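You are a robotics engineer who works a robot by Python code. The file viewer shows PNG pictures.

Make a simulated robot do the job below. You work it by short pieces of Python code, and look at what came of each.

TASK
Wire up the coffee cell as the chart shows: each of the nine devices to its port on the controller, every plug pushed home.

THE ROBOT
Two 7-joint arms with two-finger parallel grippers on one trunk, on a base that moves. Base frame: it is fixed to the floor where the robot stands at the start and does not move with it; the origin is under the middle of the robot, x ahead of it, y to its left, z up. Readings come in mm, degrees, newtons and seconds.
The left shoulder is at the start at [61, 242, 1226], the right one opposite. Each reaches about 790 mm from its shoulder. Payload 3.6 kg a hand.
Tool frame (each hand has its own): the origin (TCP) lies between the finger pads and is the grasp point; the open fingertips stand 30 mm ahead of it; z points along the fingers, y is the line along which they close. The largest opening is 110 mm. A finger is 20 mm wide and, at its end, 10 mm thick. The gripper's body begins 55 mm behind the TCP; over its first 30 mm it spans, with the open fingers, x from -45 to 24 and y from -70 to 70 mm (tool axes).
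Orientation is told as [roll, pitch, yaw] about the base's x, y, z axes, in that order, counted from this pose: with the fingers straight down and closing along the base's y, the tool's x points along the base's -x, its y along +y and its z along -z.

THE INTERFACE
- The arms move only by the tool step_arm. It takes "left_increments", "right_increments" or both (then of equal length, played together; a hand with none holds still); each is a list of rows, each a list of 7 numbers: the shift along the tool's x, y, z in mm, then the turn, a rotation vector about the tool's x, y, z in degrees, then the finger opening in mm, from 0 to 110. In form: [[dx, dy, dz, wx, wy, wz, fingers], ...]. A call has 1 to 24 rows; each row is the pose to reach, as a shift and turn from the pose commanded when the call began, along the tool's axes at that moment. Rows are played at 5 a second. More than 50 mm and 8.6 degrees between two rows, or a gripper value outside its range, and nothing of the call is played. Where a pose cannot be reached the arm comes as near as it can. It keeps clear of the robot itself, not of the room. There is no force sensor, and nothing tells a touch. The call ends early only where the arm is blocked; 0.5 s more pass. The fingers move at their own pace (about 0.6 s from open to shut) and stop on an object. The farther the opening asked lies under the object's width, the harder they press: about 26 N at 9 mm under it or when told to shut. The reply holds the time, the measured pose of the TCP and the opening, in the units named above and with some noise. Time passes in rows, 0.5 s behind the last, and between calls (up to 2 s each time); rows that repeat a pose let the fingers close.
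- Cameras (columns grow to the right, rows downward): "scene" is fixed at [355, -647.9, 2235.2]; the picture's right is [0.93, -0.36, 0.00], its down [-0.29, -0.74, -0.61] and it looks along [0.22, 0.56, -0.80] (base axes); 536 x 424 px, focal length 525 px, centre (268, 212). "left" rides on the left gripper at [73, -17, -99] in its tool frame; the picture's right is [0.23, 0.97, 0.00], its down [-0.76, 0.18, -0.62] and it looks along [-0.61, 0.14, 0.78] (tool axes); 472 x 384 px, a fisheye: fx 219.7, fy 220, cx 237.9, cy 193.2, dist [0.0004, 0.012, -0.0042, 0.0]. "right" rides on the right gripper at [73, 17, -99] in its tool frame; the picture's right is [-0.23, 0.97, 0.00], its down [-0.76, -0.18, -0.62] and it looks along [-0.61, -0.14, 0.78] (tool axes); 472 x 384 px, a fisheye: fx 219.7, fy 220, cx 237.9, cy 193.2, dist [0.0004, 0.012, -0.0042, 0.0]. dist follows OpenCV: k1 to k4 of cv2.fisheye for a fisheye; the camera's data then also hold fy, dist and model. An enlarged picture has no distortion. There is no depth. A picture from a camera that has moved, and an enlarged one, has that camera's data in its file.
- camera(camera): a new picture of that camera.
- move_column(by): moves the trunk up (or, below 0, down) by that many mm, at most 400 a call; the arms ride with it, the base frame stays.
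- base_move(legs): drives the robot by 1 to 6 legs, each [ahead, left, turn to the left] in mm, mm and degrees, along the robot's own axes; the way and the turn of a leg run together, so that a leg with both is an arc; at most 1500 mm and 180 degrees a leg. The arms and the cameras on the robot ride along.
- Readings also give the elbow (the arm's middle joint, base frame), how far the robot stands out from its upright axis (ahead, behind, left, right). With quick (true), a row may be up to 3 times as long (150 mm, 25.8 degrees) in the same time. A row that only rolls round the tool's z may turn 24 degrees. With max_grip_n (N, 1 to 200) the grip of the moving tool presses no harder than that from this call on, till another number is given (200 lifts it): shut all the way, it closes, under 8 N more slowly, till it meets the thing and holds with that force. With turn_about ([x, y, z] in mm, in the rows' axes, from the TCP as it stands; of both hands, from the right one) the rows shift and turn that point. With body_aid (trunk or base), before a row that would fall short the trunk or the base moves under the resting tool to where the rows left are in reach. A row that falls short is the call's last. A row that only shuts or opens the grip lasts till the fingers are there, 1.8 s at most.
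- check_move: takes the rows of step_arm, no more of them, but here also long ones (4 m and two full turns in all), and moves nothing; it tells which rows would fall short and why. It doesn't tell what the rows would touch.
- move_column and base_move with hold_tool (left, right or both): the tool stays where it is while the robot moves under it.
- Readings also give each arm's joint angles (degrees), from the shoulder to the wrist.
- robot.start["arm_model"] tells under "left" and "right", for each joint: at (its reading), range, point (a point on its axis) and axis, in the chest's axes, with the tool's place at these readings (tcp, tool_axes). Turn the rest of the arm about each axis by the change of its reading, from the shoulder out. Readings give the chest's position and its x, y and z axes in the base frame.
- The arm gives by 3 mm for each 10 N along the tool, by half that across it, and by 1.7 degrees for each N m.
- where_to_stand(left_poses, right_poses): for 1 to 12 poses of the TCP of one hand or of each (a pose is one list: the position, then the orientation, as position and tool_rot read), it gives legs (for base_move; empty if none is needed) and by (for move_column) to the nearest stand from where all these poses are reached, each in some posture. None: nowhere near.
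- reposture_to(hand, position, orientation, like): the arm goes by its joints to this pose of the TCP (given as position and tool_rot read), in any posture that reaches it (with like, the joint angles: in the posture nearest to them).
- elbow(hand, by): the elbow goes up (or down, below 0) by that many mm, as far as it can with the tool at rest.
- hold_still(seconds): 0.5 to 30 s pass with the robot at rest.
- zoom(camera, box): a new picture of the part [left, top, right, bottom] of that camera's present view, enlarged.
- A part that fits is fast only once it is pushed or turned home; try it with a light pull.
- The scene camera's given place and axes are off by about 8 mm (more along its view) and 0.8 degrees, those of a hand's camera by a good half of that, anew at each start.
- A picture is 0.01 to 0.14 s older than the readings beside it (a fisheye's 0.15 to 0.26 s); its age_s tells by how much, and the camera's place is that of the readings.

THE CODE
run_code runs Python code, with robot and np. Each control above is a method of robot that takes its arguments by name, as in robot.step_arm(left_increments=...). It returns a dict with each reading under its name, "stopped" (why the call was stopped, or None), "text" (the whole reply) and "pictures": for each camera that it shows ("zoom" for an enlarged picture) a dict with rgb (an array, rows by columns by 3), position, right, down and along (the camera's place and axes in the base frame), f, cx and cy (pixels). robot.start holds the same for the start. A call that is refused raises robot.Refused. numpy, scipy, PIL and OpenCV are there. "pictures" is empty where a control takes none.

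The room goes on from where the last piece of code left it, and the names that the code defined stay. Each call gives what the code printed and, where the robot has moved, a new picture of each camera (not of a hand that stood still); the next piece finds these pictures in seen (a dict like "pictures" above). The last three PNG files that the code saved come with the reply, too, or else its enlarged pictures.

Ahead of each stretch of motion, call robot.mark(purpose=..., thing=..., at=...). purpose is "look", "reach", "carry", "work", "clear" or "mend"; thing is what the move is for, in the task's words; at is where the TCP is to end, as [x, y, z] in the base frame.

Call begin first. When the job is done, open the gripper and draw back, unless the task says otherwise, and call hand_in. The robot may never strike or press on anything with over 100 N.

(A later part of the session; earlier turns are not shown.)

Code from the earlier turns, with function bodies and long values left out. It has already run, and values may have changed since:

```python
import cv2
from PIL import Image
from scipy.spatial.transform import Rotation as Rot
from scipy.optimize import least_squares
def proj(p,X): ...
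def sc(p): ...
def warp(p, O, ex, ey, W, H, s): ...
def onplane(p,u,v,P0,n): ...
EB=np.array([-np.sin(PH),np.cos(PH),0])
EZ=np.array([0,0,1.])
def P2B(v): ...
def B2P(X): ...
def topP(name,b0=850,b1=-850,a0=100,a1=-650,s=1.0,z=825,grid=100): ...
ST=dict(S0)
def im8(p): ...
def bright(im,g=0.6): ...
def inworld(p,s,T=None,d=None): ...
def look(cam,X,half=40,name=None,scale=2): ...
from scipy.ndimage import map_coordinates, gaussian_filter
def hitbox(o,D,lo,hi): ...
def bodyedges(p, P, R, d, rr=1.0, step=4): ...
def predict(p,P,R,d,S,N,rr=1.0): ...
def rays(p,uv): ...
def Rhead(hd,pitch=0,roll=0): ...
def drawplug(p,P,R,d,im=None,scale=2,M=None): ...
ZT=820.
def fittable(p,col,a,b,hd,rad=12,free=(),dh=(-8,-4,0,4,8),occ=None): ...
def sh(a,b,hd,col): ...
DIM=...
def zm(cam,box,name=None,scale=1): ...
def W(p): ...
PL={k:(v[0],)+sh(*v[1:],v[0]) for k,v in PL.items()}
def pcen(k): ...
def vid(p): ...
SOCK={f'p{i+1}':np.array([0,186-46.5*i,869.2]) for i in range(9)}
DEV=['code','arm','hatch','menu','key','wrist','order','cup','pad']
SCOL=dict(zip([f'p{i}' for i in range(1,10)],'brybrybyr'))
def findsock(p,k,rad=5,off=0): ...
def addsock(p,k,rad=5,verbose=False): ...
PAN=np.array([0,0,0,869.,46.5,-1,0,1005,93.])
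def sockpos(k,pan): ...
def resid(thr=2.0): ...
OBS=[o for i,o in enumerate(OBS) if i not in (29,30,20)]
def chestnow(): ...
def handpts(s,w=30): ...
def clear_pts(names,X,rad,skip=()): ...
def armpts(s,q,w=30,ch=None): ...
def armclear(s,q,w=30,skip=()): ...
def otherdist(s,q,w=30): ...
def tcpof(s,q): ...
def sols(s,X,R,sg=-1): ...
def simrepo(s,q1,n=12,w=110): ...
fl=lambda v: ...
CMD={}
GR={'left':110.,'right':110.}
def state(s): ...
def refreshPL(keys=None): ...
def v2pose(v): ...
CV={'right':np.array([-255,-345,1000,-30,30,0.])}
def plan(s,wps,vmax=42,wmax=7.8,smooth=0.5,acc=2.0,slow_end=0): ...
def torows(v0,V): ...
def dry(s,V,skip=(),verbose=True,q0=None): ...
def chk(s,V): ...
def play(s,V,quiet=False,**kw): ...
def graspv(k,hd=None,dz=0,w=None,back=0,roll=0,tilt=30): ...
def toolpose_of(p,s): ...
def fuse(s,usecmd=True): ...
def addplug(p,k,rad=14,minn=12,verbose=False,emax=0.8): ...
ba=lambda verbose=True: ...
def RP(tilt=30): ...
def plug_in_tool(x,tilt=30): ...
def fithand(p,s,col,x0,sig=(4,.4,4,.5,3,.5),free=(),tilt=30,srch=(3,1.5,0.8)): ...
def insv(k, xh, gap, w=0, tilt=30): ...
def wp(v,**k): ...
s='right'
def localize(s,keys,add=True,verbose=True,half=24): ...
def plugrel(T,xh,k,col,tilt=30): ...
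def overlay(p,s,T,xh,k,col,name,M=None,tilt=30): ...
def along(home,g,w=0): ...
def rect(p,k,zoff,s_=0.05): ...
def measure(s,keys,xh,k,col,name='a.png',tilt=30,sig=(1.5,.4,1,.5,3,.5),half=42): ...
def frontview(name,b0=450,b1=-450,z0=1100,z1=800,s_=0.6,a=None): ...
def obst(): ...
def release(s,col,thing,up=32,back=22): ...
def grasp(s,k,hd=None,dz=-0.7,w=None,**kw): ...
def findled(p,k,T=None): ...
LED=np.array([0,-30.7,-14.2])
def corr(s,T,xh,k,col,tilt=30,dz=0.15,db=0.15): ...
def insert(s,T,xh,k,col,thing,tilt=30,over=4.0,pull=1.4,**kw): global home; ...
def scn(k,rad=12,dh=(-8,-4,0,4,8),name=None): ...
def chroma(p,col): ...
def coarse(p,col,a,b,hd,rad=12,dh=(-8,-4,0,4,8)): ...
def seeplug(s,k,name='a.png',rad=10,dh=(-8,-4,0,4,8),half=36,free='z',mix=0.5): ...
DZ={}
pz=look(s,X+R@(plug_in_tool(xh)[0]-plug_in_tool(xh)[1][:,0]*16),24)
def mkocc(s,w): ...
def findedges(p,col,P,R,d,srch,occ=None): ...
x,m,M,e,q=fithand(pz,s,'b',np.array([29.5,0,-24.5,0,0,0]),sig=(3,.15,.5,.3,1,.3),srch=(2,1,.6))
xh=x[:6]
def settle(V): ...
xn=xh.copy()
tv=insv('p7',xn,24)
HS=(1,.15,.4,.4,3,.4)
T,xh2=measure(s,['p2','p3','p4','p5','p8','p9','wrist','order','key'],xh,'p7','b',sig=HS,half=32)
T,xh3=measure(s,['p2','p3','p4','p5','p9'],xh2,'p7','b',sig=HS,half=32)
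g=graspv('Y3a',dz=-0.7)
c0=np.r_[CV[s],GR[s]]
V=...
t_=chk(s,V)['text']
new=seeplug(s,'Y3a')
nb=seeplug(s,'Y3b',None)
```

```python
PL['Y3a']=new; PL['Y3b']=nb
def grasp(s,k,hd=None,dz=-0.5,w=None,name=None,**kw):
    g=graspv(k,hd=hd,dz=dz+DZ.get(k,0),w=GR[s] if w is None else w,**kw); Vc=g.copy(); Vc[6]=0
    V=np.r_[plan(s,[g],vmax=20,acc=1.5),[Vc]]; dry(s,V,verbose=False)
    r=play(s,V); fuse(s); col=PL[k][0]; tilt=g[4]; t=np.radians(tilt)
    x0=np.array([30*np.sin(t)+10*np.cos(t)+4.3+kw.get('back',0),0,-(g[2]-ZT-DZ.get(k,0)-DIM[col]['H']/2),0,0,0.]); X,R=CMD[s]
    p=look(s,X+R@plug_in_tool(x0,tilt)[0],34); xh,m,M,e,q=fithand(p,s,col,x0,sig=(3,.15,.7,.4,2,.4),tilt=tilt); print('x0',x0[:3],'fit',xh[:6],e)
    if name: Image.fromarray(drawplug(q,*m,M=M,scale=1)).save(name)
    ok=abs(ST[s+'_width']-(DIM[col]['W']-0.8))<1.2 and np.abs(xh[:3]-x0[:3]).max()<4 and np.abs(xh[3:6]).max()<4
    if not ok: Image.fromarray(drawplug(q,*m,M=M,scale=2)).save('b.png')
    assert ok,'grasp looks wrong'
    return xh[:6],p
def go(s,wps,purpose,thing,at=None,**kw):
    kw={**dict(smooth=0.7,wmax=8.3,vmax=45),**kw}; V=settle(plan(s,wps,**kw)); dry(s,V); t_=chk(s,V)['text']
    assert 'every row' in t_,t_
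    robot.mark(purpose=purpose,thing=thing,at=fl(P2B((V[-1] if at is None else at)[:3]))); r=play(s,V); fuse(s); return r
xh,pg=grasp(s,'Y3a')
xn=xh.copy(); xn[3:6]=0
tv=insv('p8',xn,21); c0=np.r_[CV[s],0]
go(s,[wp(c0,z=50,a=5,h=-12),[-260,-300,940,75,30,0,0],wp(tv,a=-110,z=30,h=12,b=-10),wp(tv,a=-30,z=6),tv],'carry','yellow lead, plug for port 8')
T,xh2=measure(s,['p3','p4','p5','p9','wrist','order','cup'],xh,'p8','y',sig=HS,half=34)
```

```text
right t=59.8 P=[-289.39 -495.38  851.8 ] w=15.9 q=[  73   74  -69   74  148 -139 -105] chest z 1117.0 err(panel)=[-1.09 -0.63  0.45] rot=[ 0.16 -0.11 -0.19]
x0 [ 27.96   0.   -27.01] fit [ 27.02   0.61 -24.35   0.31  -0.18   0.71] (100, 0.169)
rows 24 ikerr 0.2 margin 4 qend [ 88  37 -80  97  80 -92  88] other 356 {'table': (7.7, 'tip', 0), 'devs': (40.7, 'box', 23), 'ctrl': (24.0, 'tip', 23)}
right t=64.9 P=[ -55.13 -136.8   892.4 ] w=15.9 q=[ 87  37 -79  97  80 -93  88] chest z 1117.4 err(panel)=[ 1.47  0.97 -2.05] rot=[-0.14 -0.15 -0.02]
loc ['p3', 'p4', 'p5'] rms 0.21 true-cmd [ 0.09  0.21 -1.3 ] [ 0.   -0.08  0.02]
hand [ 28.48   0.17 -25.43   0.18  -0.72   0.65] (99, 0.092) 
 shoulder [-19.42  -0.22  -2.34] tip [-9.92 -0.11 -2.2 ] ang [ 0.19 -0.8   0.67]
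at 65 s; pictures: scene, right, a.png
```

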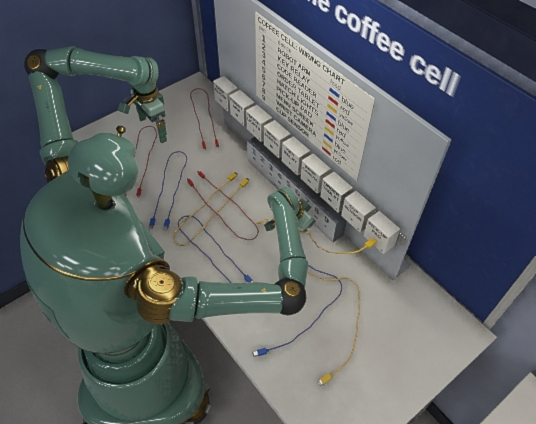

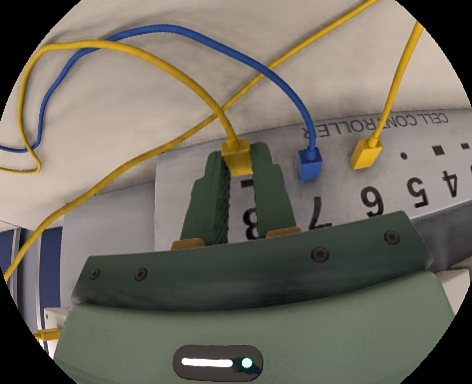

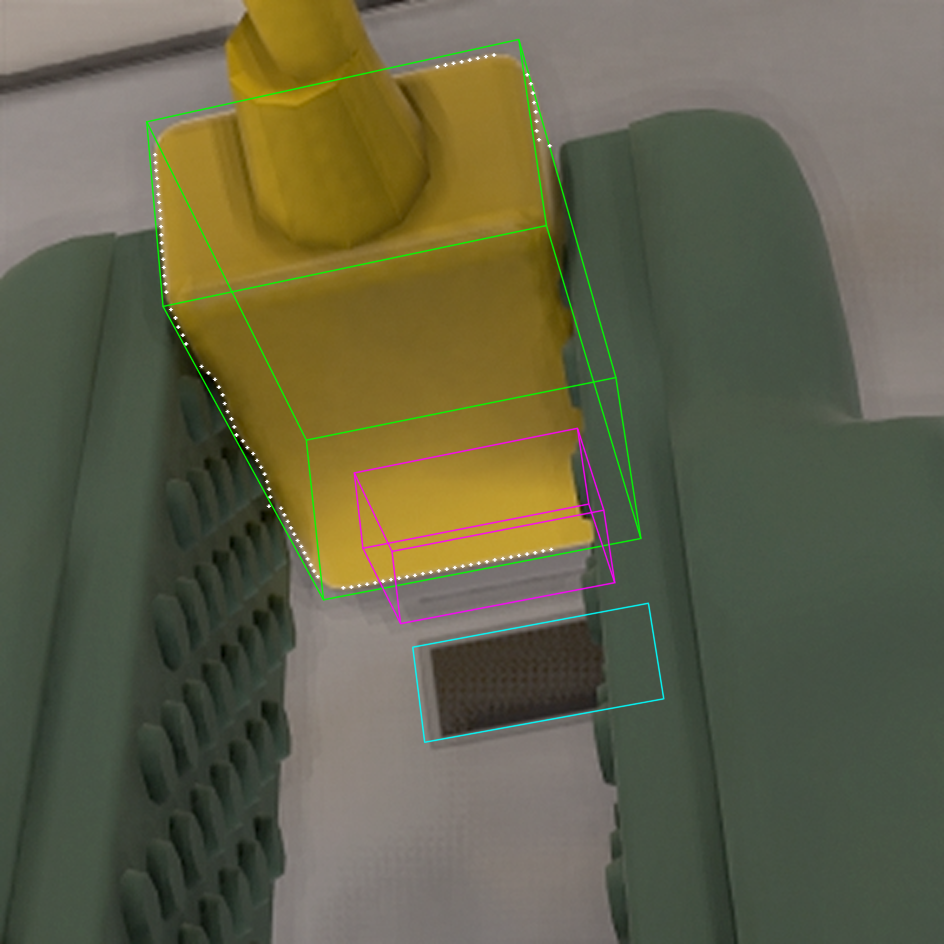

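```python
SDIM={'b':(13.25,9.45),'r':(6.8,6.8),'y':(13.55,5.95)}
def sockedges(p,s,T,xh,k,tilt=30):
    col=SCOL[k]; w_,h_=SDIM[col]; d=DIM[col]
    if col=='r': an=np.linspace(0,2*np.pi,36,endpoint=False); Nn=np.c_[np.cos(an),np.sin(an)]; E=Nn*w_/2
    else:
        E=[];Nn=[]
        for sg in (1,-1):
            for t in np.linspace(-w_/2+1.5,w_/2-1.5,12): E.append([t,sg*h_/2]);Nn.append([0,sg])
            for t in np.linspace(-h_/2+1.2,h_/2-1.2,8): E.append([sg*w_/2,t]);Nn.append([sg,0])
        E=np.array(E);Nn=np.array(Nn,float)
    q=inworld(p,s,T); t=np.arange(-1.8,1.81,0.05); G=E[:,None]+t[None,:,None]*Nn[:,None]
    X=P2B(SOCK[k]+np.concatenate([np.zeros(G.shape[:2]+(1,)),G],-1)); uv=proj(q,X); g=gaussian_filter(np.asarray(p['rgb']).astype(float).mean(2),0.7)
    v=map_coordinates(g,[uv[...,1],uv[...,0]],order=1,cval=-1); ok=v.min(1)>=0
    o=(q['position']-T[0])@T[1]; P,R=plug_in_tool(xh,tilt)
    for j in (8,36,64):
        D=(X[:,j]-q['position'])@T[1]; D/=np.linalg.norm(D,axis=1)[:,None]
        for sg in (1,-1):
            lo=np.array([-10.5,d['W']/2-1.0,-60]);hi=np.array([10.5,30,30.5])
            if sg<0: lo[1],hi[1]=-hi[1],-lo[1]
            ok&=~hitbox(o,D,lo,hi)[0]
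        ok&=~hitbox((o-P)@R,D@R,np.array([-d['L'],-d['W']/2,-d['H']/2]),np.array([0,d['W']/2,d['H']/2]))[0]
        ok&=~hitbox((o-P)@R,D@R,np.array([0,-d['nw']/2,-d['nh']/2]),np.array([d['n']-1,d['nw']/2,d['nh']/2]))[0]
    out=[]
    for i in np.where(ok)[0]:
        dv=v[i,8:]-v[i,:-8]; j=np.argmax(dv)
        if dv[j]<18 or j<2 or j>len(dv)-3: continue
        w=v[i,j:j+9]; mid=(w[0]+w[-1])/2; m=np.where((w[:-1]<mid)&(w[1:]>=mid))[0][0]; tt=t[j+m]+0.05*(mid-w[m])/(w[m+1]-w[m])
        out.append((proj(q,P2B(SOCK[k]+np.r_[0,E[i]+tt*Nn[i]])),E[i],Nn[i]))
    return out
def addled(s,k,T):
    p=look(s,P2B(SOCK[k]+LED),20); f_=findled(p,k,T)
    if f_ is None or abs(f_[1]-6.5)>.5 or abs(f_[2]-6.5)>.5: return
    u=proj(f_[3],P2B(f_[0])); sp=p['f']/((P2B(f_[0])-f_[3]['position'])@f_[3]['along']); return (p,P2B(SOCK[k]+LED),u,max(.3,.15*sp))
LED=np.array([0,-30.75,-14.3])
def measure(s,keys,xh,k,col,name='a.png',tilt=30,sig=None,half=34,leds=(),edges=True,scale=1):
    sig=HS if sig is None else sig; n0=len(OBS); p0=robot.camera(camera=s)['pictures'][s]; X,R=toolpose_of(p0,s)
    for kk in keys: addsock(look(s,P2B(SOCK[kk]),24),kk,4.5)
    os_=OBS[n0:]; del OBS[n0:]; ob=[(o[0],P2B(SOCK[o[1]]),np.array(o[2:4]),o[4]) for o in os_]; nm=[o[1] for o in os_]
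    for kk in leds:
        o=addled(s,kk,(X,R))
        if o is not None: ob.append(o); nm.append('led_'+kk)
    p=look(s,X+R@(plug_in_tool(xh,tilt)[0]-plug_in_tool(xh,tilt)[1][:,0]*4),half)
    x,m,M,e,q=fithand(p,s,col,xh[:6],sig=sig,tilt=tilt)
    def T_(n): return X+n[:3],Rot.from_rotvec(np.radians(n[3:])).as_matrix()@R
    ED=[]; nrm=Rhead(PAN[2])[:,0]
    def rs(n):
        T=T_(n); r_=[np.ravel([(proj(inworld(o[0],s,T),o[1])-o[2])/o[3] for o in ob]),n/[1.5,1.5,1.5,.13,.13,.13]]
        if ED:
            q=inworld(p,s,T); r_.append([((B2P(onplane(q,u[0],u[1],P2B(SOCK[k]),nrm))-SOCK[k])[1:]-E)@Nn/0.2 for u,E,Nn in ED])
        return np.concatenate(r_)
    so=least_squares(rs,np.zeros(6),loss='soft_l1',f_scale=2)
    if edges:
        for _ in range(2):
            ED=sockedges(p,s,T_(so.x),x,k,tilt); so=least_squares(rs,so.x,loss='soft_l1',f_scale=1.5)
    T=T_(so.x); C=np.linalg.inv(so.jac.T@so.jac)
    sho,tip,ang=plugrel(T,x,k,col,tilt)
    print('loc',nm,len(ED),'rms',round(float(np.sqrt(np.mean(so.fun**2))),2),'true-cmd',B2P(T[0])-B2P(CMD[s][0]),'sd',np.sqrt(np.diag(C))[:3]); print(' hand',x[:6],e,'\n shoulder',sho,'tip',tip,'ang',ang)
    if name:
        q=inworld(p,s,T); P,Rp=plug_in_tool(x,tilt); im=drawplug(q,T[0]+T[1]@P,T[1]@Rp,DIM[col],M=M if scale>1 else None,scale=scale); ew,eh=SDIM[col]
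        uv=(proj(q,P2B(SOCK[k]+np.array([[0,a*ew/2,b*eh/2] for a,b in((1,1),(1,-1),(-1,-1),(-1,1))])))+.5)*scale-.5
        cv2.polylines(im,[(uv*16).astype(np.int32)],True,(0,255,255),1,cv2.LINE_AA,4); Image.fromarray(im).save(name)
    return T,x[:6]
xp=np.array([28.5,0,-26.5,0,0,0])
T,xh2=measure(s,['p3','p4','p5','p9'],xp,'p8','y',sig=(2,.15,.8,.4,3,.4),scale=2)
```

```text
loc ['p3', 'p4', 'p5'] 22 rms 0.53 true-cmd [-1.11 -0.22 -0.87] sd [0.18 0.07 0.15]
 hand [ 28.51   0.18 -25.42   0.25  -0.79   0.67] (98, 0.074) 
 shoulder [-20.58  -0.76  -1.9 ] tip [-11.08  -0.67  -1.76] ang [ 0.21 -0.85  0.5 ]
at 65 s; pictures: a.png
```

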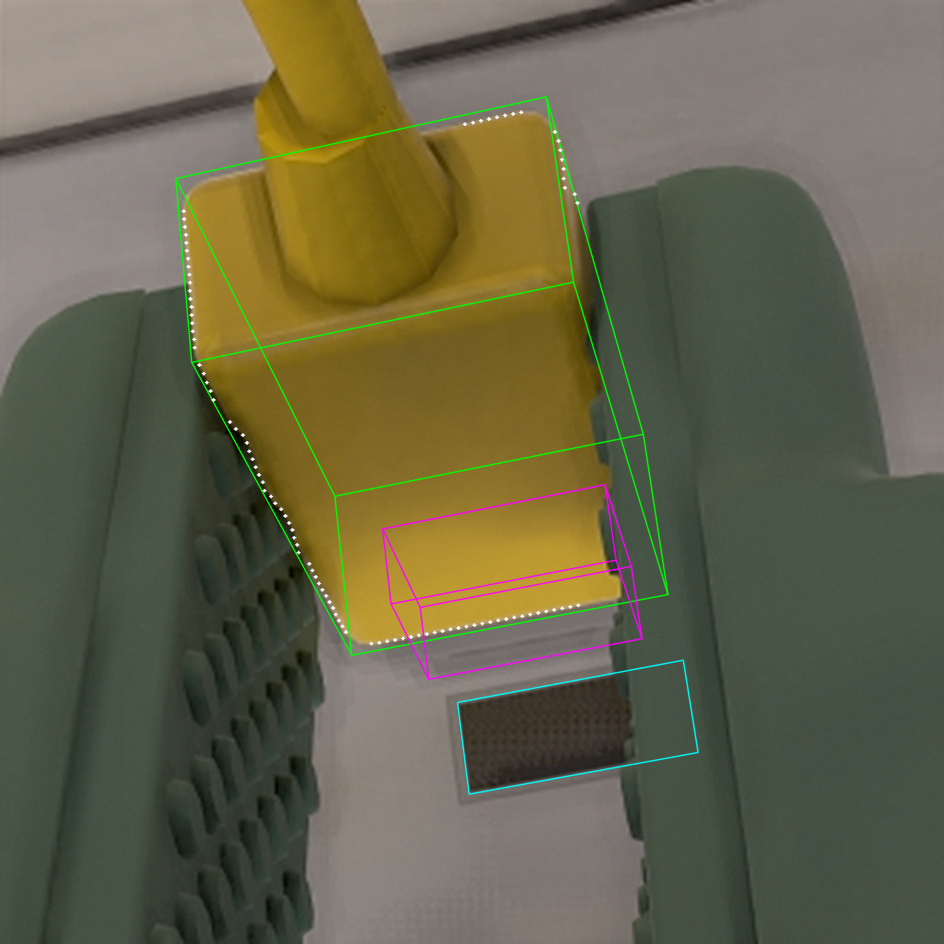

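```python
insert(s,T,xh2,'p8','y','yellow plug into port 8, then a light pull',db=0.05,dz=0.45)
T,xh3=measure(s,['p3','p4','p5','p9'],xh2,'p8','y',edges=False)
```

```text
right t=67.8 P=[ -36.52 -136.08  896.  ] w=15.8 q=[ 88  34 -78  90  82 -92  85] chest z 1117.3 err(panel)=[ 0.52  0.66 -1.22] rot=[-0.18  0.2  -0.12]
loc ['p4', 'p5', 'p9'] 0 rms 0.2 true-cmd [ 0.88  0.04 -0.99] sd [0.15 0.08 0.1 ]
 hand [ 28.55   0.1  -25.63   0.25  -0.37   0.45] (99, 0.071) 
 shoulder [0.53 0.24 0.01] tip [10.03  0.26 -0.1 ] ang [0.02 0.63 0.12]
at 68 s; pictures: scene, right, a.png
```

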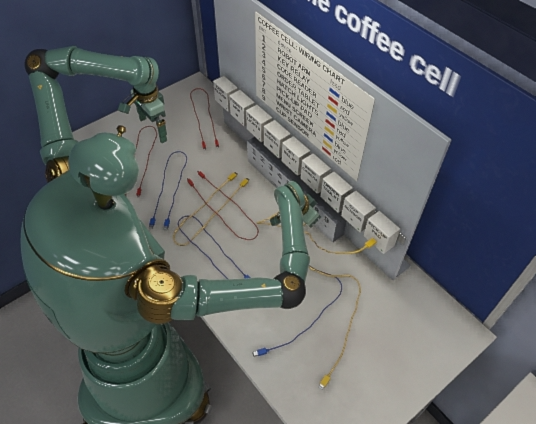

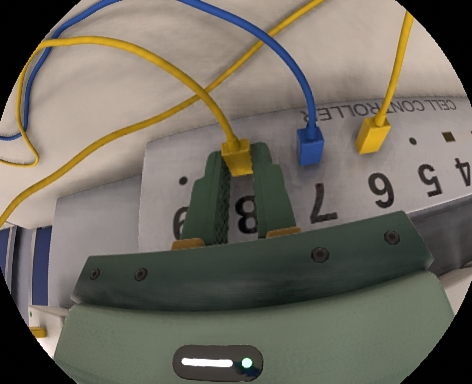

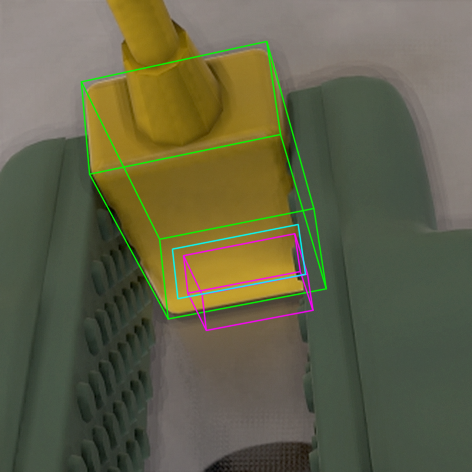

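```python
release(s,'y','yellow plug in port 8')
n_=scn('R2b'); n2_=scn('R2a')
g=graspv('R2b',dz=-0.5); print(g)
c0=np.r_[CV[s],GR[s]]
wps=[wp(c0,a=-70,z=25,h=12,b=40),[-215,120,940,60,30,0,26],wp(g,z=45,h=-3),wp(g,z=28)]
V=settle(plan(s,wps,smooth=0.8,wmax=8.3,vmax=45)); dry(s,V); print(chk(s,V)['text'])
```

```text
scene R2b [-226.31  277.41   83.37] (25, 1.3592923977449567) 28 was [-226.7  277.6   85.5]
scene R2a [-178.52  283.86   92.48] (24, 0.5062644318959907) 28 was [-178.6  284.1   93.5]
[-228.93  249.74  852.21   85.46   30.      0.     25.75]
rows 15 ikerr 0.2 margin 14 qend [ 81  -9 -78  77  91 -83  21] other 68 {'ctrl': (34.6, 'tip', 0), 'devs': (47.2, 'box', 0), 'table': (28.8, 'tip', 14)}
every row is in reach
at 70 s; pictures: scene, right, 768_zoom.png, 770_zoom.png
```

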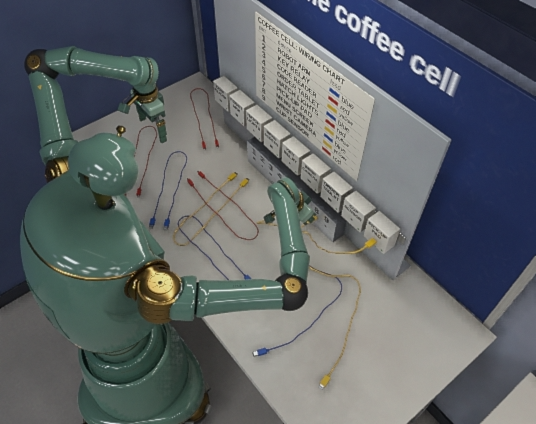

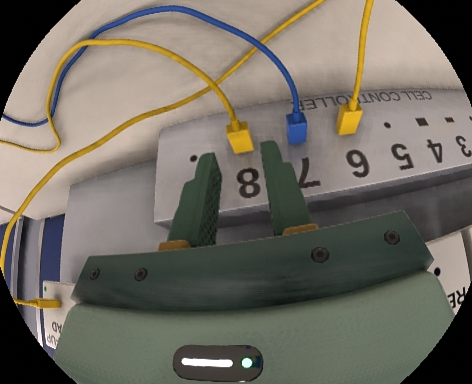

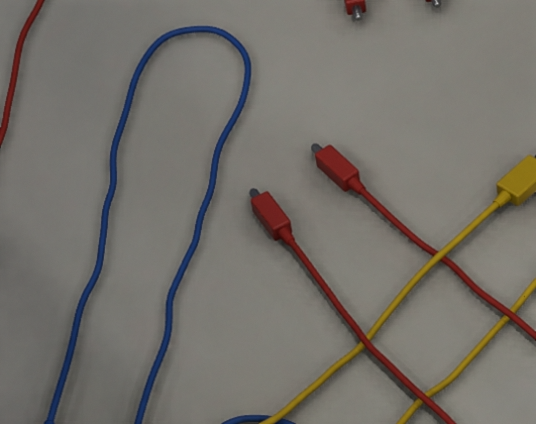

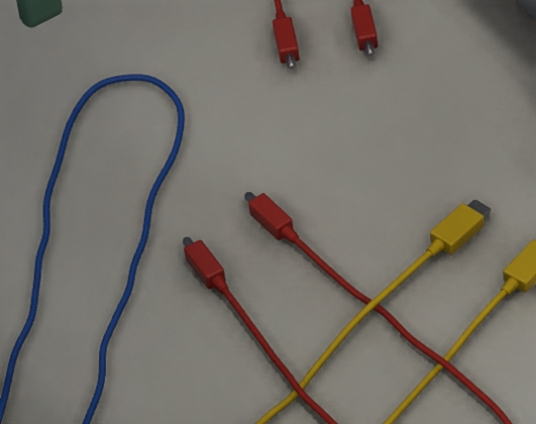

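```python
go(s,wps,'reach','red lead, plug for port 9',at=g,smooth=0.8)
new=seeplug(s,'R2b',half=30); nb=seeplug(s,'R2a',None,half=30)
for k in ('R2a','R2b'): print(fittable(W(look(s,pcen(k),30)),*PL[k],free='LWH')[::3])
```

```text
rows 15 ikerr 0.2 margin 14 qend [ 81  -9 -78  77  91 -83  21] other 68 {'ctrl': (34.6, 'tip', 0), 'devs': (47.2, 'box', 0), 'table': (28.8, 'tip', 14)}
right t=73.0 P=[-228.68  250.69  881.1 ] w=26.5 q=[ 82 -10 -78  77  92 -82  21] chest z 1116.8 err(panel)=[0.25 0.95 0.89] rot=[-0.13  0.15 -0.26]
R2b [-226.42  278.52   85.61  818.66] (112, 0.6076228828308048) 173 -> [-226.65  277.37]
R2a [-177.82  285.35   93.69  818.48] (133, 0.19095544225808914) 159 -> [-178.53  284.02]
(array([-179.14,  282.9 ,   93.62,  820.43,   27.34,   11.46,   11.45]), (131, 0.12712316048877953))
(array([-226.84,  276.39,   85.56,  820.43,   27.34,   11.58,   11.53]), (110, 0.559874735786625))
at 73 s; pictures: scene, right, a.png
```

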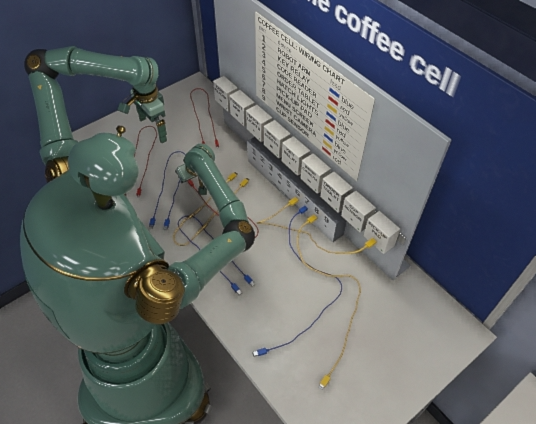

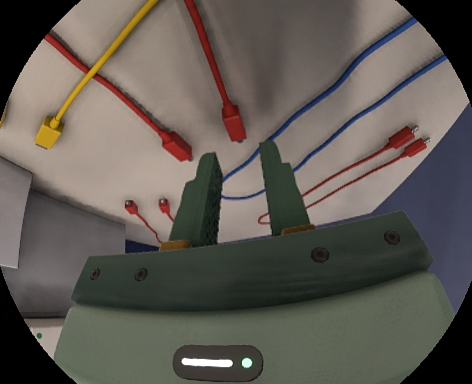

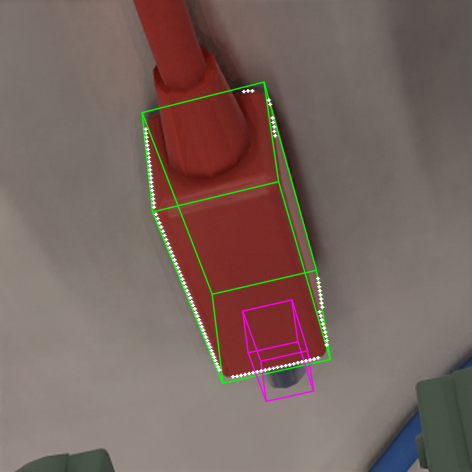

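```python
PL['R2b']=new; PL['R2a']=nb; DIM['r'].update(L=27.6,W=11.65,H=11.65)
xh,pg=grasp(s,'R2b',dz=0,name='b.png')
xn=xh.copy(); xn[3:6]=0
tv=insv('p9',xn,22); c0=np.r_[CV[s],0]
go(s,[wp(c0,z=60,a=-5,b=-10,h=-6),[-250,0,950,40,30,0,0],wp(tv,a=-110,z=35,h=8,b=10),wp(tv,a=-30,z=8),tv],'carry','red lead, plug for port 9')
T,xh2=measure(s,['p3','p4','p5','wrist','order','cup'],xh,'p9','r',scale=2,half=30,sig=(1.5,.15,.7,.4,3,.4))
```

```text
right t=74.9 P=[-230.04  249.32  851.4 ] w=10.7 q=[ 78 -10 -80  75  89 -80  17] chest z 1116.8 err(panel)=[-1.25 -0.16 -0.42] rot=[-0.25  0.21  0.04]
x0 [ 27.96   0.   -26.46] fit [ 28.75   0.01 -25.58   0.01  -0.82   0.32] (68, 0.052)
rows 17 ikerr 0.2 margin 12 qend [ 87  44 -78  99  81 -89  83] other 71 {'table': (10.4, 'tip', 0), 'ctrl': (26.7, 'tip', 16), 'devs': (42.8, 'box', 16)}
right t=78.6 P=[ -59.43 -184.3   895.9 ] w=10.7 q=[ 87  44 -78  99  81 -89  82] chest z 1118.8 err(panel)=[-0.19 -1.09  0.23] rot=[0.17 0.05 0.28]
loc ['p4', 'p5'] 0 rms 0.24 true-cmd [-0.51 -0.66 -0.28] sd [0.61 0.58 0.44]
 hand [ 29.12   0.12 -25.8    0.14  -1.12   0.93] (82, 0.086) 
 shoulder [-22.11  -0.4   -0.47] tip [-12.61  -0.21  -0.27] ang [ 0.26 -1.19  1.12]
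at 80 s; pictures: scene, right, b.png, a.png
```

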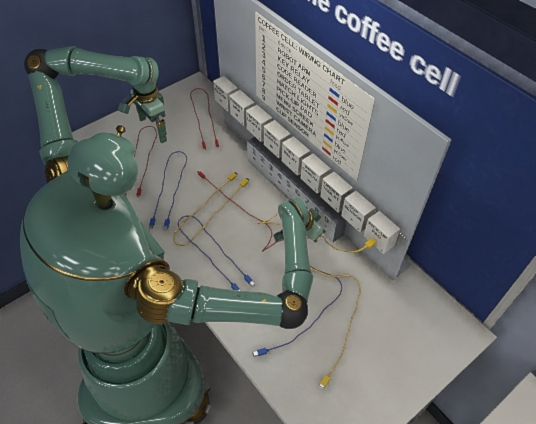

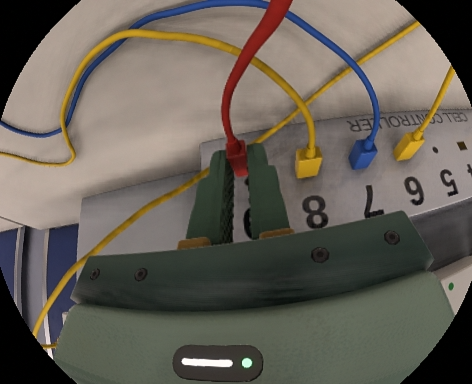

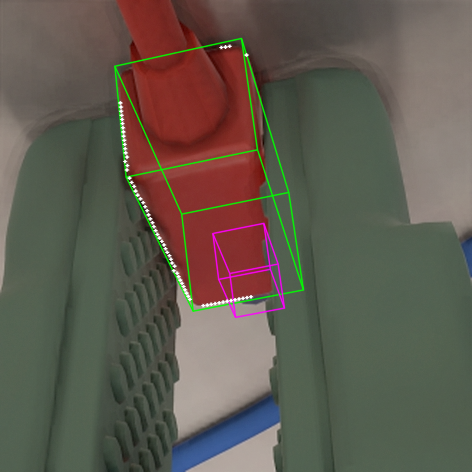

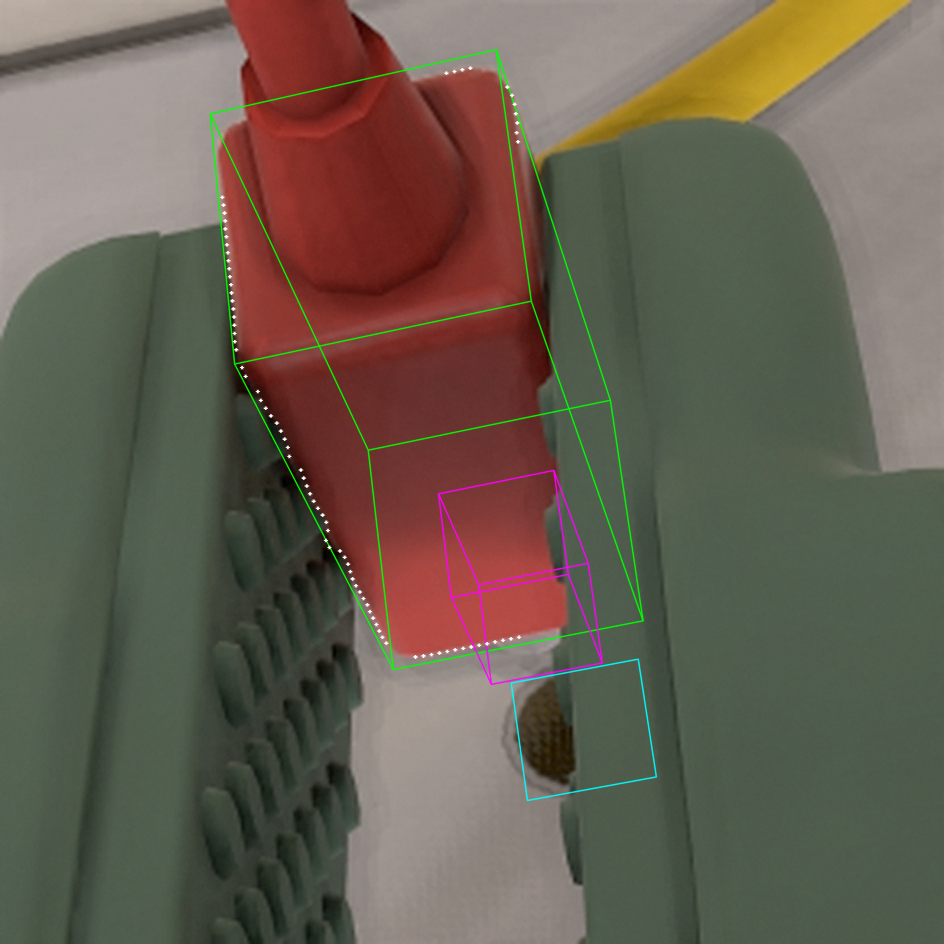

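```python
SCP={o[1]:o[0] for o in OBS if o[0]['cam']=='scene' and o[1] in SOCK}
FEAT={}
for i in range(1,10): FEAT[f'd{i}']=(f'p{i}',0,34,13,17)
for k in DEV: FEAT['ta_'+k]=(k,22,38,14,17); FEAT['tb_'+k]=(k,-22,38,14,17); FEAT['tc_'+k]=(k,0,38,14,17)
def patch(q,c,hw,hh,s_=0.25):
    o,ok=warp(q,P2B(c+[0,hw,hh]),-EB,-EZ,int(2*hw/s_)+1,int(2*hh/s_)+1,s_); return o.astype(np.float32).mean(2),ok,o
REF={}
for f_,(k,db,dz,hw,hh) in FEAT.items():
    c=SOCK[k]+[db*-np.radians(PAN[2]),db,dz]; g_,ok,o=patch(sc(SCP[k]),c,hw,hh)
    if ok.all(): REF[f_]=(c,hw,hh,g_)
def addfeat(s,f_,T,verbose=False):
    c,hw,hh,ref=REF[f_]; X=P2B(c); p0=robot.camera(camera=s)['pictures'][s]; u=proj(inworld(p0,s,T),X)
    if not(20<u[0]<452 and 20<u[1]<250): return
    p=look(s,X,40); q=inworld(p,s,T); g_,ok,o=patch(q,c,hw+4,hh+4)
    if ok.mean()<0.97: return
    cc=cv2.matchTemplate(gaussian_filter(g_,2.0),gaussian_filter(ref,1.0),cv2.TM_CCOEFF_NORMED); j,i=np.unravel_index(np.argmax(cc),cc.shape)
    if verbose: print(f_,cc[j,i],i,j)
    if cc[j,i]<0.9 or not(0<i<cc.shape[1]-1 and 0<j<cc.shape[0]-1): return
    di=.5*(cc[j,i-1]-cc[j,i+1])/(cc[j,i-1]-2*cc[j,i]+cc[j,i+1]); dj=.5*(cc[j-1,i]-cc[j+1,i])/(cc[j-1,i]-2*cc[j,i]+cc[j+1,i])
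    u=proj(q,P2B(c+[0,4-(i+di)*.25,4-(j+dj)*.25])); sp=p['f']/((X-q['position'])@q['along']); return (p,X,u,0.22*sp)
import inspect
def sockedges(p,s,T,xh,k,tilt=30):
    col=SCOL[k]; w_,h_=SDIM[col]; d=DIM[col]
    if col=='r': an=np.linspace(0,2*np.pi,48,endpoint=False); Nn=np.c_[np.cos(an),np.sin(an)]; E=Nn*w_/2
    else:
        E=[];Nn=[]
        for sg in (1,-1):
            for t in np.linspace(-w_/2+1.5,w_/2-1.5,12): E.append([t,sg*h_/2]);Nn.append([0,sg])
            for t in np.linspace(-h_/2+1.2,h_/2-1.2,8): E.append([sg*w_/2,t]);Nn.append([sg,0])
        E=np.array(E);Nn=np.array(Nn,float)
    q=inworld(p,s,T); t=np.arange(-1.8,1.81,0.05); G=E[:,None]+t[None,:,None]*Nn[:,None]
    X=P2B(SOCK[k]+np.concatenate([np.zeros(G.shape[:2]+(1,)),G],-1)); uv=proj(q,X); a=np.asarray(p['rgb']).astype(float); g=gaussian_filter(a.mean(2),0.9)
    v=map_coordinates(g,[uv[...,1],uv[...,0]],order=1,cval=-1); ok=v.min(1)>=0
    gr=map_coordinates(gaussian_filter(a[...,1]-a[...,0],1.),[uv[...,1],uv[...,0]],order=1)
    o=(q['position']-T[0])@T[1]; P,R=plug_in_tool(xh,tilt)
    for j in (30,44):
        D=(X[:,j]-q['position'])@T[1]; D/=np.linalg.norm(D,axis=1)[:,None]
        for sg in (1,-1):
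            lo=np.array([-10.,d['W']/2-.3,-60]);hi=np.array([9.6,30,30.])
            if sg<0: lo[1],hi[1]=-hi[1],-lo[1]
            ok&=~hitbox(o,D,lo,hi)[0]
        ok&=~hitbox((o-P)@R,D@R,np.array([-d['L'],-d['W']/2,-d['H']/2]),np.array([0,d['W']/2,d['H']/2]))[0]
        ok&=~hitbox((o-P)@R,D@R,np.array([0,-d['nw']/2,-d['nh']/2]),np.array([d['n']-1.5,d['nw']/2,d['nh']/2]))[0]
    out=[]
    for i in np.where(ok)[0]:
        dv=v[i,8:]-v[i,:-8]; j=np.argmax(dv)
        if dv[j]<18 or j<2 or j>len(dv)-3 or gr[i,max(j-3,0):j+10].max()>5: continue
        w=v[i,j:j+9]; mid=(w[0]+w[-1])/2; m=np.where((w[:-1]<mid)&(w[1:]>=mid))[0][0]; tt=t[j+m]+0.05*(mid-w[m])/(w[m+1]-w[m])
        out.append((proj(q,P2B(SOCK[k]+np.r_[0,E[i]+tt*Nn[i]])),E[i],Nn[i]))
    return out
PLUGGED={'p6','pad','p7','p8'}
def landmarks(s,k,T):
    p0=robot.camera(camera=s)['pictures'][s]; q=inworld(p0,s,T); ob=[];nm=[]; n0=len(OBS)
    near=lambda c,r:abs(c[1]-SOCK[k][1])<r and 20<proj(q,P2B(c))[0]<455 and 15<proj(q,P2B(c))[1]<250
    for kk in SOCK:
        if kk!=k and kk not in PLUGGED and near(SOCK[kk],260): addsock(look(s,P2B(SOCK[kk]),24),kk,4.5)
    for o in OBS[n0:]: ob.append((o[0],P2B(SOCK[o[1]]),np.array(o[2:4]),o[4]*1.3)); nm.append(o[1])
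    del OBS[n0:]
    if k in DEV:
        for kk in DEV:
            if near(SOCK[kk]+LED,200):
                o=addled(s,kk,T)
                if o is not None: ob.append(o); nm.append('led_'+kk)
    for f_ in REF:
        if (f_[0]=='d')!=(k in DEV) and near(REF[f_][0],190 if f_[0]=='d' else 125):
            o=addfeat(s,f_,T)
            if o is not None: ob.append(o); nm.append(f_)
    return ob,nm
def measure(s,xh,k,name='a.png',tilt=30,sig=None,half=32,edges=True,scale=1,dbg=False):
    col=SCOL[k]; sig=HS if sig is None else sig; p0=robot.camera(camera=s)['pictures'][s]; X,R=toolpose_of(p0,s)
    ob,nm=landmarks(s,k,(X,R))
    p=look(s,X+R@(plug_in_tool(xh,tilt)[0]-plug_in_tool(xh,tilt)[1][:,0]*4),half)
    x,m,M,e,q=fithand(p,s,col,xh[:6],sig=sig,tilt=tilt)
    def T_(n): return X+n[:3],Rot.from_rotvec(np.radians(n[3:])).as_matrix()@R
    ED=[]; nrm=Rhead(PAN[2])[:,0]
    def rs(n):
        T=T_(n); r_=[np.ravel([(proj(inworld(o[0],s,T),o[1])-o[2])/o[3] for o in ob]),n/[1.5,1.5,1.5,.15,.15,.15]]
        if ED:
            q=inworld(p,s,T); r_.append([((B2P(onplane(q,u[0],u[1],P2B(SOCK[k]),nrm))-SOCK[k])[1:]-E)@Nn/0.2 for u,E,Nn in ED])
        return np.concatenate(r_)
    so=least_squares(rs,np.zeros(6),loss='soft_l1',f_scale=2)
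    if dbg: print('no edges',B2P(T_(so.x)[0])-B2P(CMD[s][0]))
    if edges:
        for _ in range(2):
            ED=sockedges(p,s,T_(so.x),x,k,tilt); so=least_squares(rs,so.x,loss='soft_l1',f_scale=1.5)
    T=T_(so.x); C=np.linalg.inv(so.jac.T@so.jac)
    if dbg: print(dict(zip(nm,so.fun[:2*len(ob)].reshape(-1,2).round(1).tolist())))
    sho,tip,ang=plugrel(T,x,k,col,tilt)
    print('loc',len(nm),'marks',len(ED),'edges rms',round(float(np.sqrt(np.mean(so.fun**2))),2),'true-cmd',B2P(T[0])-B2P(CMD[s][0]),'sd',np.sqrt(np.diag(C))[:3]); print(' hand',x[:6],e,'\n shoulder',sho,'tip',tip,'ang',ang)
    q=inworld(p,s,T); P,Rp=plug_in_tool(x,tilt); im=drawplug(q,T[0]+T[1]@P,T[1]@Rp,DIM[col],M=M if scale>1 else None,scale=scale); ew,eh=SDIM[col]
    pts_=[[0,a*ew/2,b*eh/2] for a,b in((1,1),(1,-1),(-1,-1),(-1,1))] if col!='r' else [[0,ew/2*np.cos(a),ew/2*np.sin(a)] for a in np.linspace(0,6.283,24)]
    uv=(proj(q,P2B(SOCK[k]+np.array(pts_)))+.5)*scale-.5
    cv2.polylines(im,[(uv*16).astype(np.int32)],True,(0,255,255),1,cv2.LINE_AA,4); Image.fromarray(im).save(name)
    return T,x[:6]
T,xh2=measure(s,xh,'p9',scale=2,half=28,sig=(1.5,.15,.7,.4,3,.4),dbg=True)
```

```text
no edges [-1.33 -1.49  0.52]
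{'p5': [-0.6, -0.7], 'd5': [1.0, 1.4], 'd6': [0.4, 2.0]}
loc 3 marks 16 edges rms 0.62 true-cmd [-0.52 -0.58 -0.16] sd [0.35 0.09 0.23]
 hand [ 28.93   0.16 -25.7    0.16  -0.96   0.93] (90, 0.118) 
 shoulder [-22.31  -0.3   -0.24] tip [-12.81  -0.11  -0.06] ang [ 0.26 -1.04  1.12]
at 80 s; pictures: a.png
```

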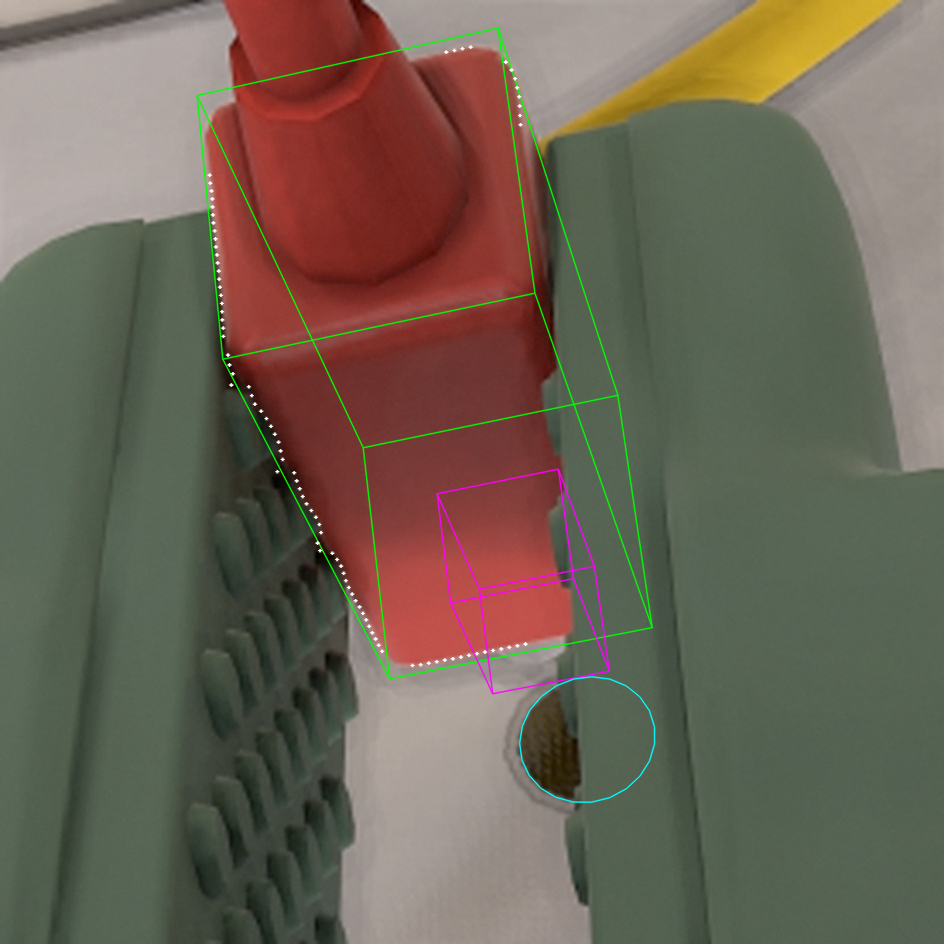

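```python
xh2[4]+=0.7; xh2[5]*=0.6
insert(s,T,xh2,'p9','r','red plug into port 9, then a light pull',db=0.05,dz=0.4)
T,xh3=measure(s,xh2,'p9',edges=False,dbg=True)
```

```text
right t=82.4 P=[ -36.94 -182.88  896.2 ] w=10.7 q=[ 87  40 -78  92  81 -89  80] chest z 1117.9 err(panel)=[ 1.24 -0.34 -0.29] rot=[-0.11 -0.18 -0.1 ]
no edges [ 1.12 -0.77  0.15]
{'p5': [-0.2, -0.6], 'd6': [0.2, 1.1], 'd7': [-0.1, 1.1], 'd8': [0.5, -0.3]}
loc 4 marks 0 edges rms 0.68 true-cmd [ 1.12 -0.77  0.15] sd [0.48 0.34 0.28]
 hand [ 28.86   0.1  -25.72   0.18  -0.98   0.72] (75, 0.065) 
 shoulder [ 0.15 -0.58  0.68] tip [ 9.65 -0.55  0.79] ang [-0.39 -0.68  0.21]
at 82 s; pictures: scene, right, a.png
```

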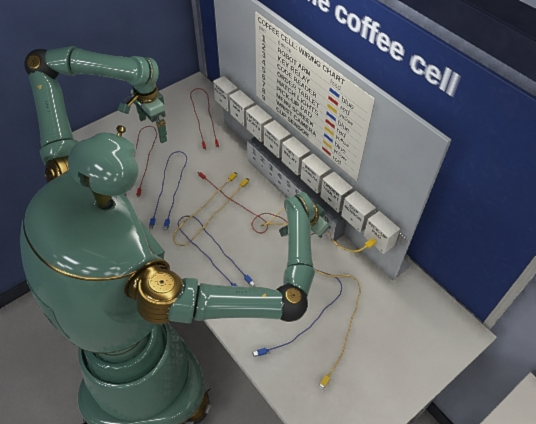

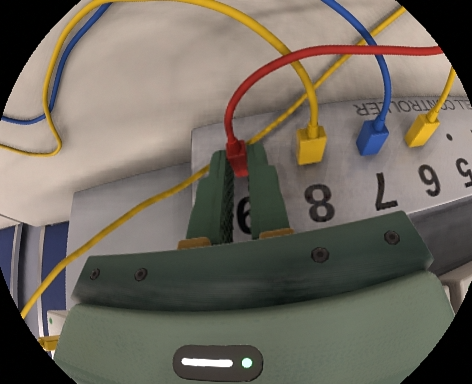

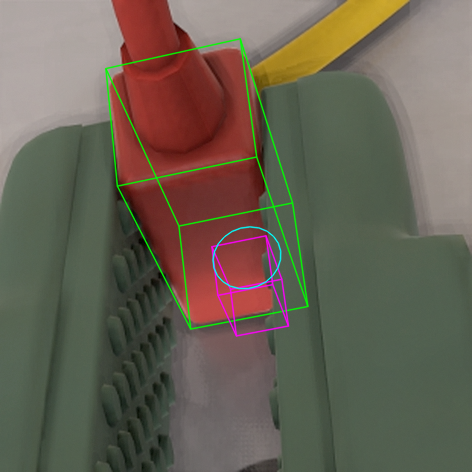

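```python
PLUGGED.add('p9')
release(s,'r','red plug in port 9'); fuse(s)
_=topP('a.png',b0=450,b1=-150,a0=20,a1=-480,s=0.6,grid=100)
n2_=scn('R2a')
g=graspv('R2a',dz=0,hd=90); print(g)
c0=np.r_[CV[s],GR[s]]
wps=[wp(c0,a=-60,z=35,h=12,b=40),[-185,120,950,62,30,0,26],wp(g,z=45,h=-3),wp(g,z=28)]
V=settle(plan(s,wps+[g],smooth=0.8,wmax=8.3,vmax=45)); dry(s,V); print(chk(s,V)['text'])
```

```text
scene R2a [-180.06  278.96   96.32] (24, 0.3802732626044931) 28 was [-178.5  284.    93.7]
[-177.5   256.09  852.71   90.     30.      0.     25.65]
rows 16 ikerr 0.1 margin 8 qend [ 80 -15 -74  56  94 -79  -2] other 102 {'ctrl': (34.8, 'tip', 0), 'devs': (48.3, 'box', 0), 'table': (1.3, 'tip', 15)}
every row is in reach
at 84 s; pictures: scene, right, a.png
```

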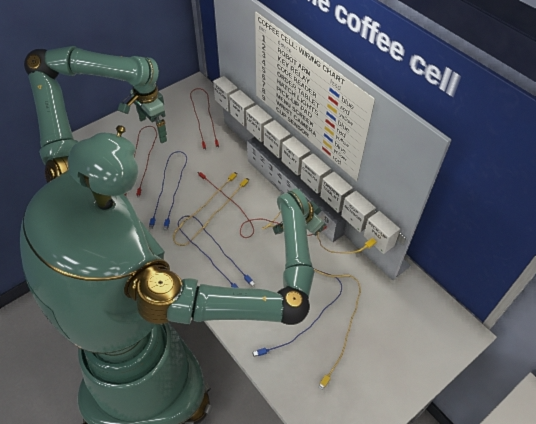

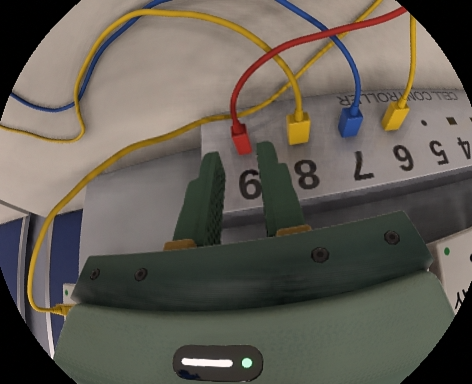

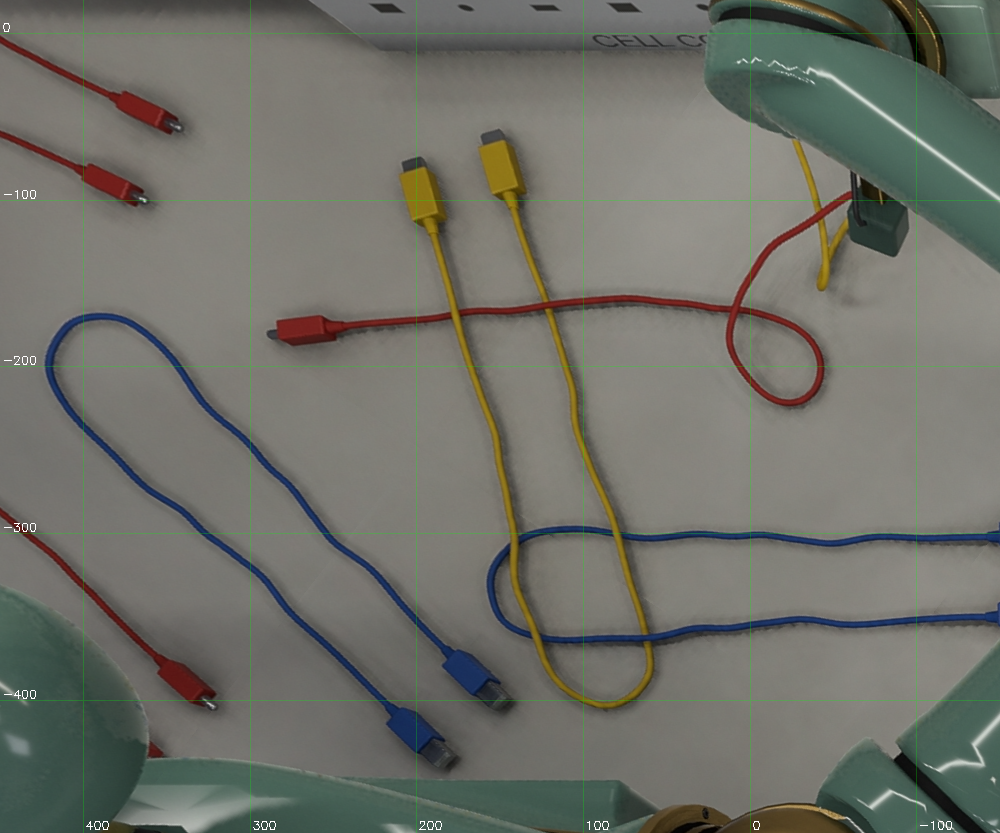

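```python
a_=look('left',P2B([-165,150,824]),22); b_=look('left',P2B([-335,105,824]),30)
Image.fromarray(np.hstack([cv2.resize(bright(im8(k),0.8),None,fx=2,fy=2,interpolation=cv2.INTER_CUBIC) for k in (a_,b_)])).save('a.png')
```

```text
at 84 s; pictures: a.png
```

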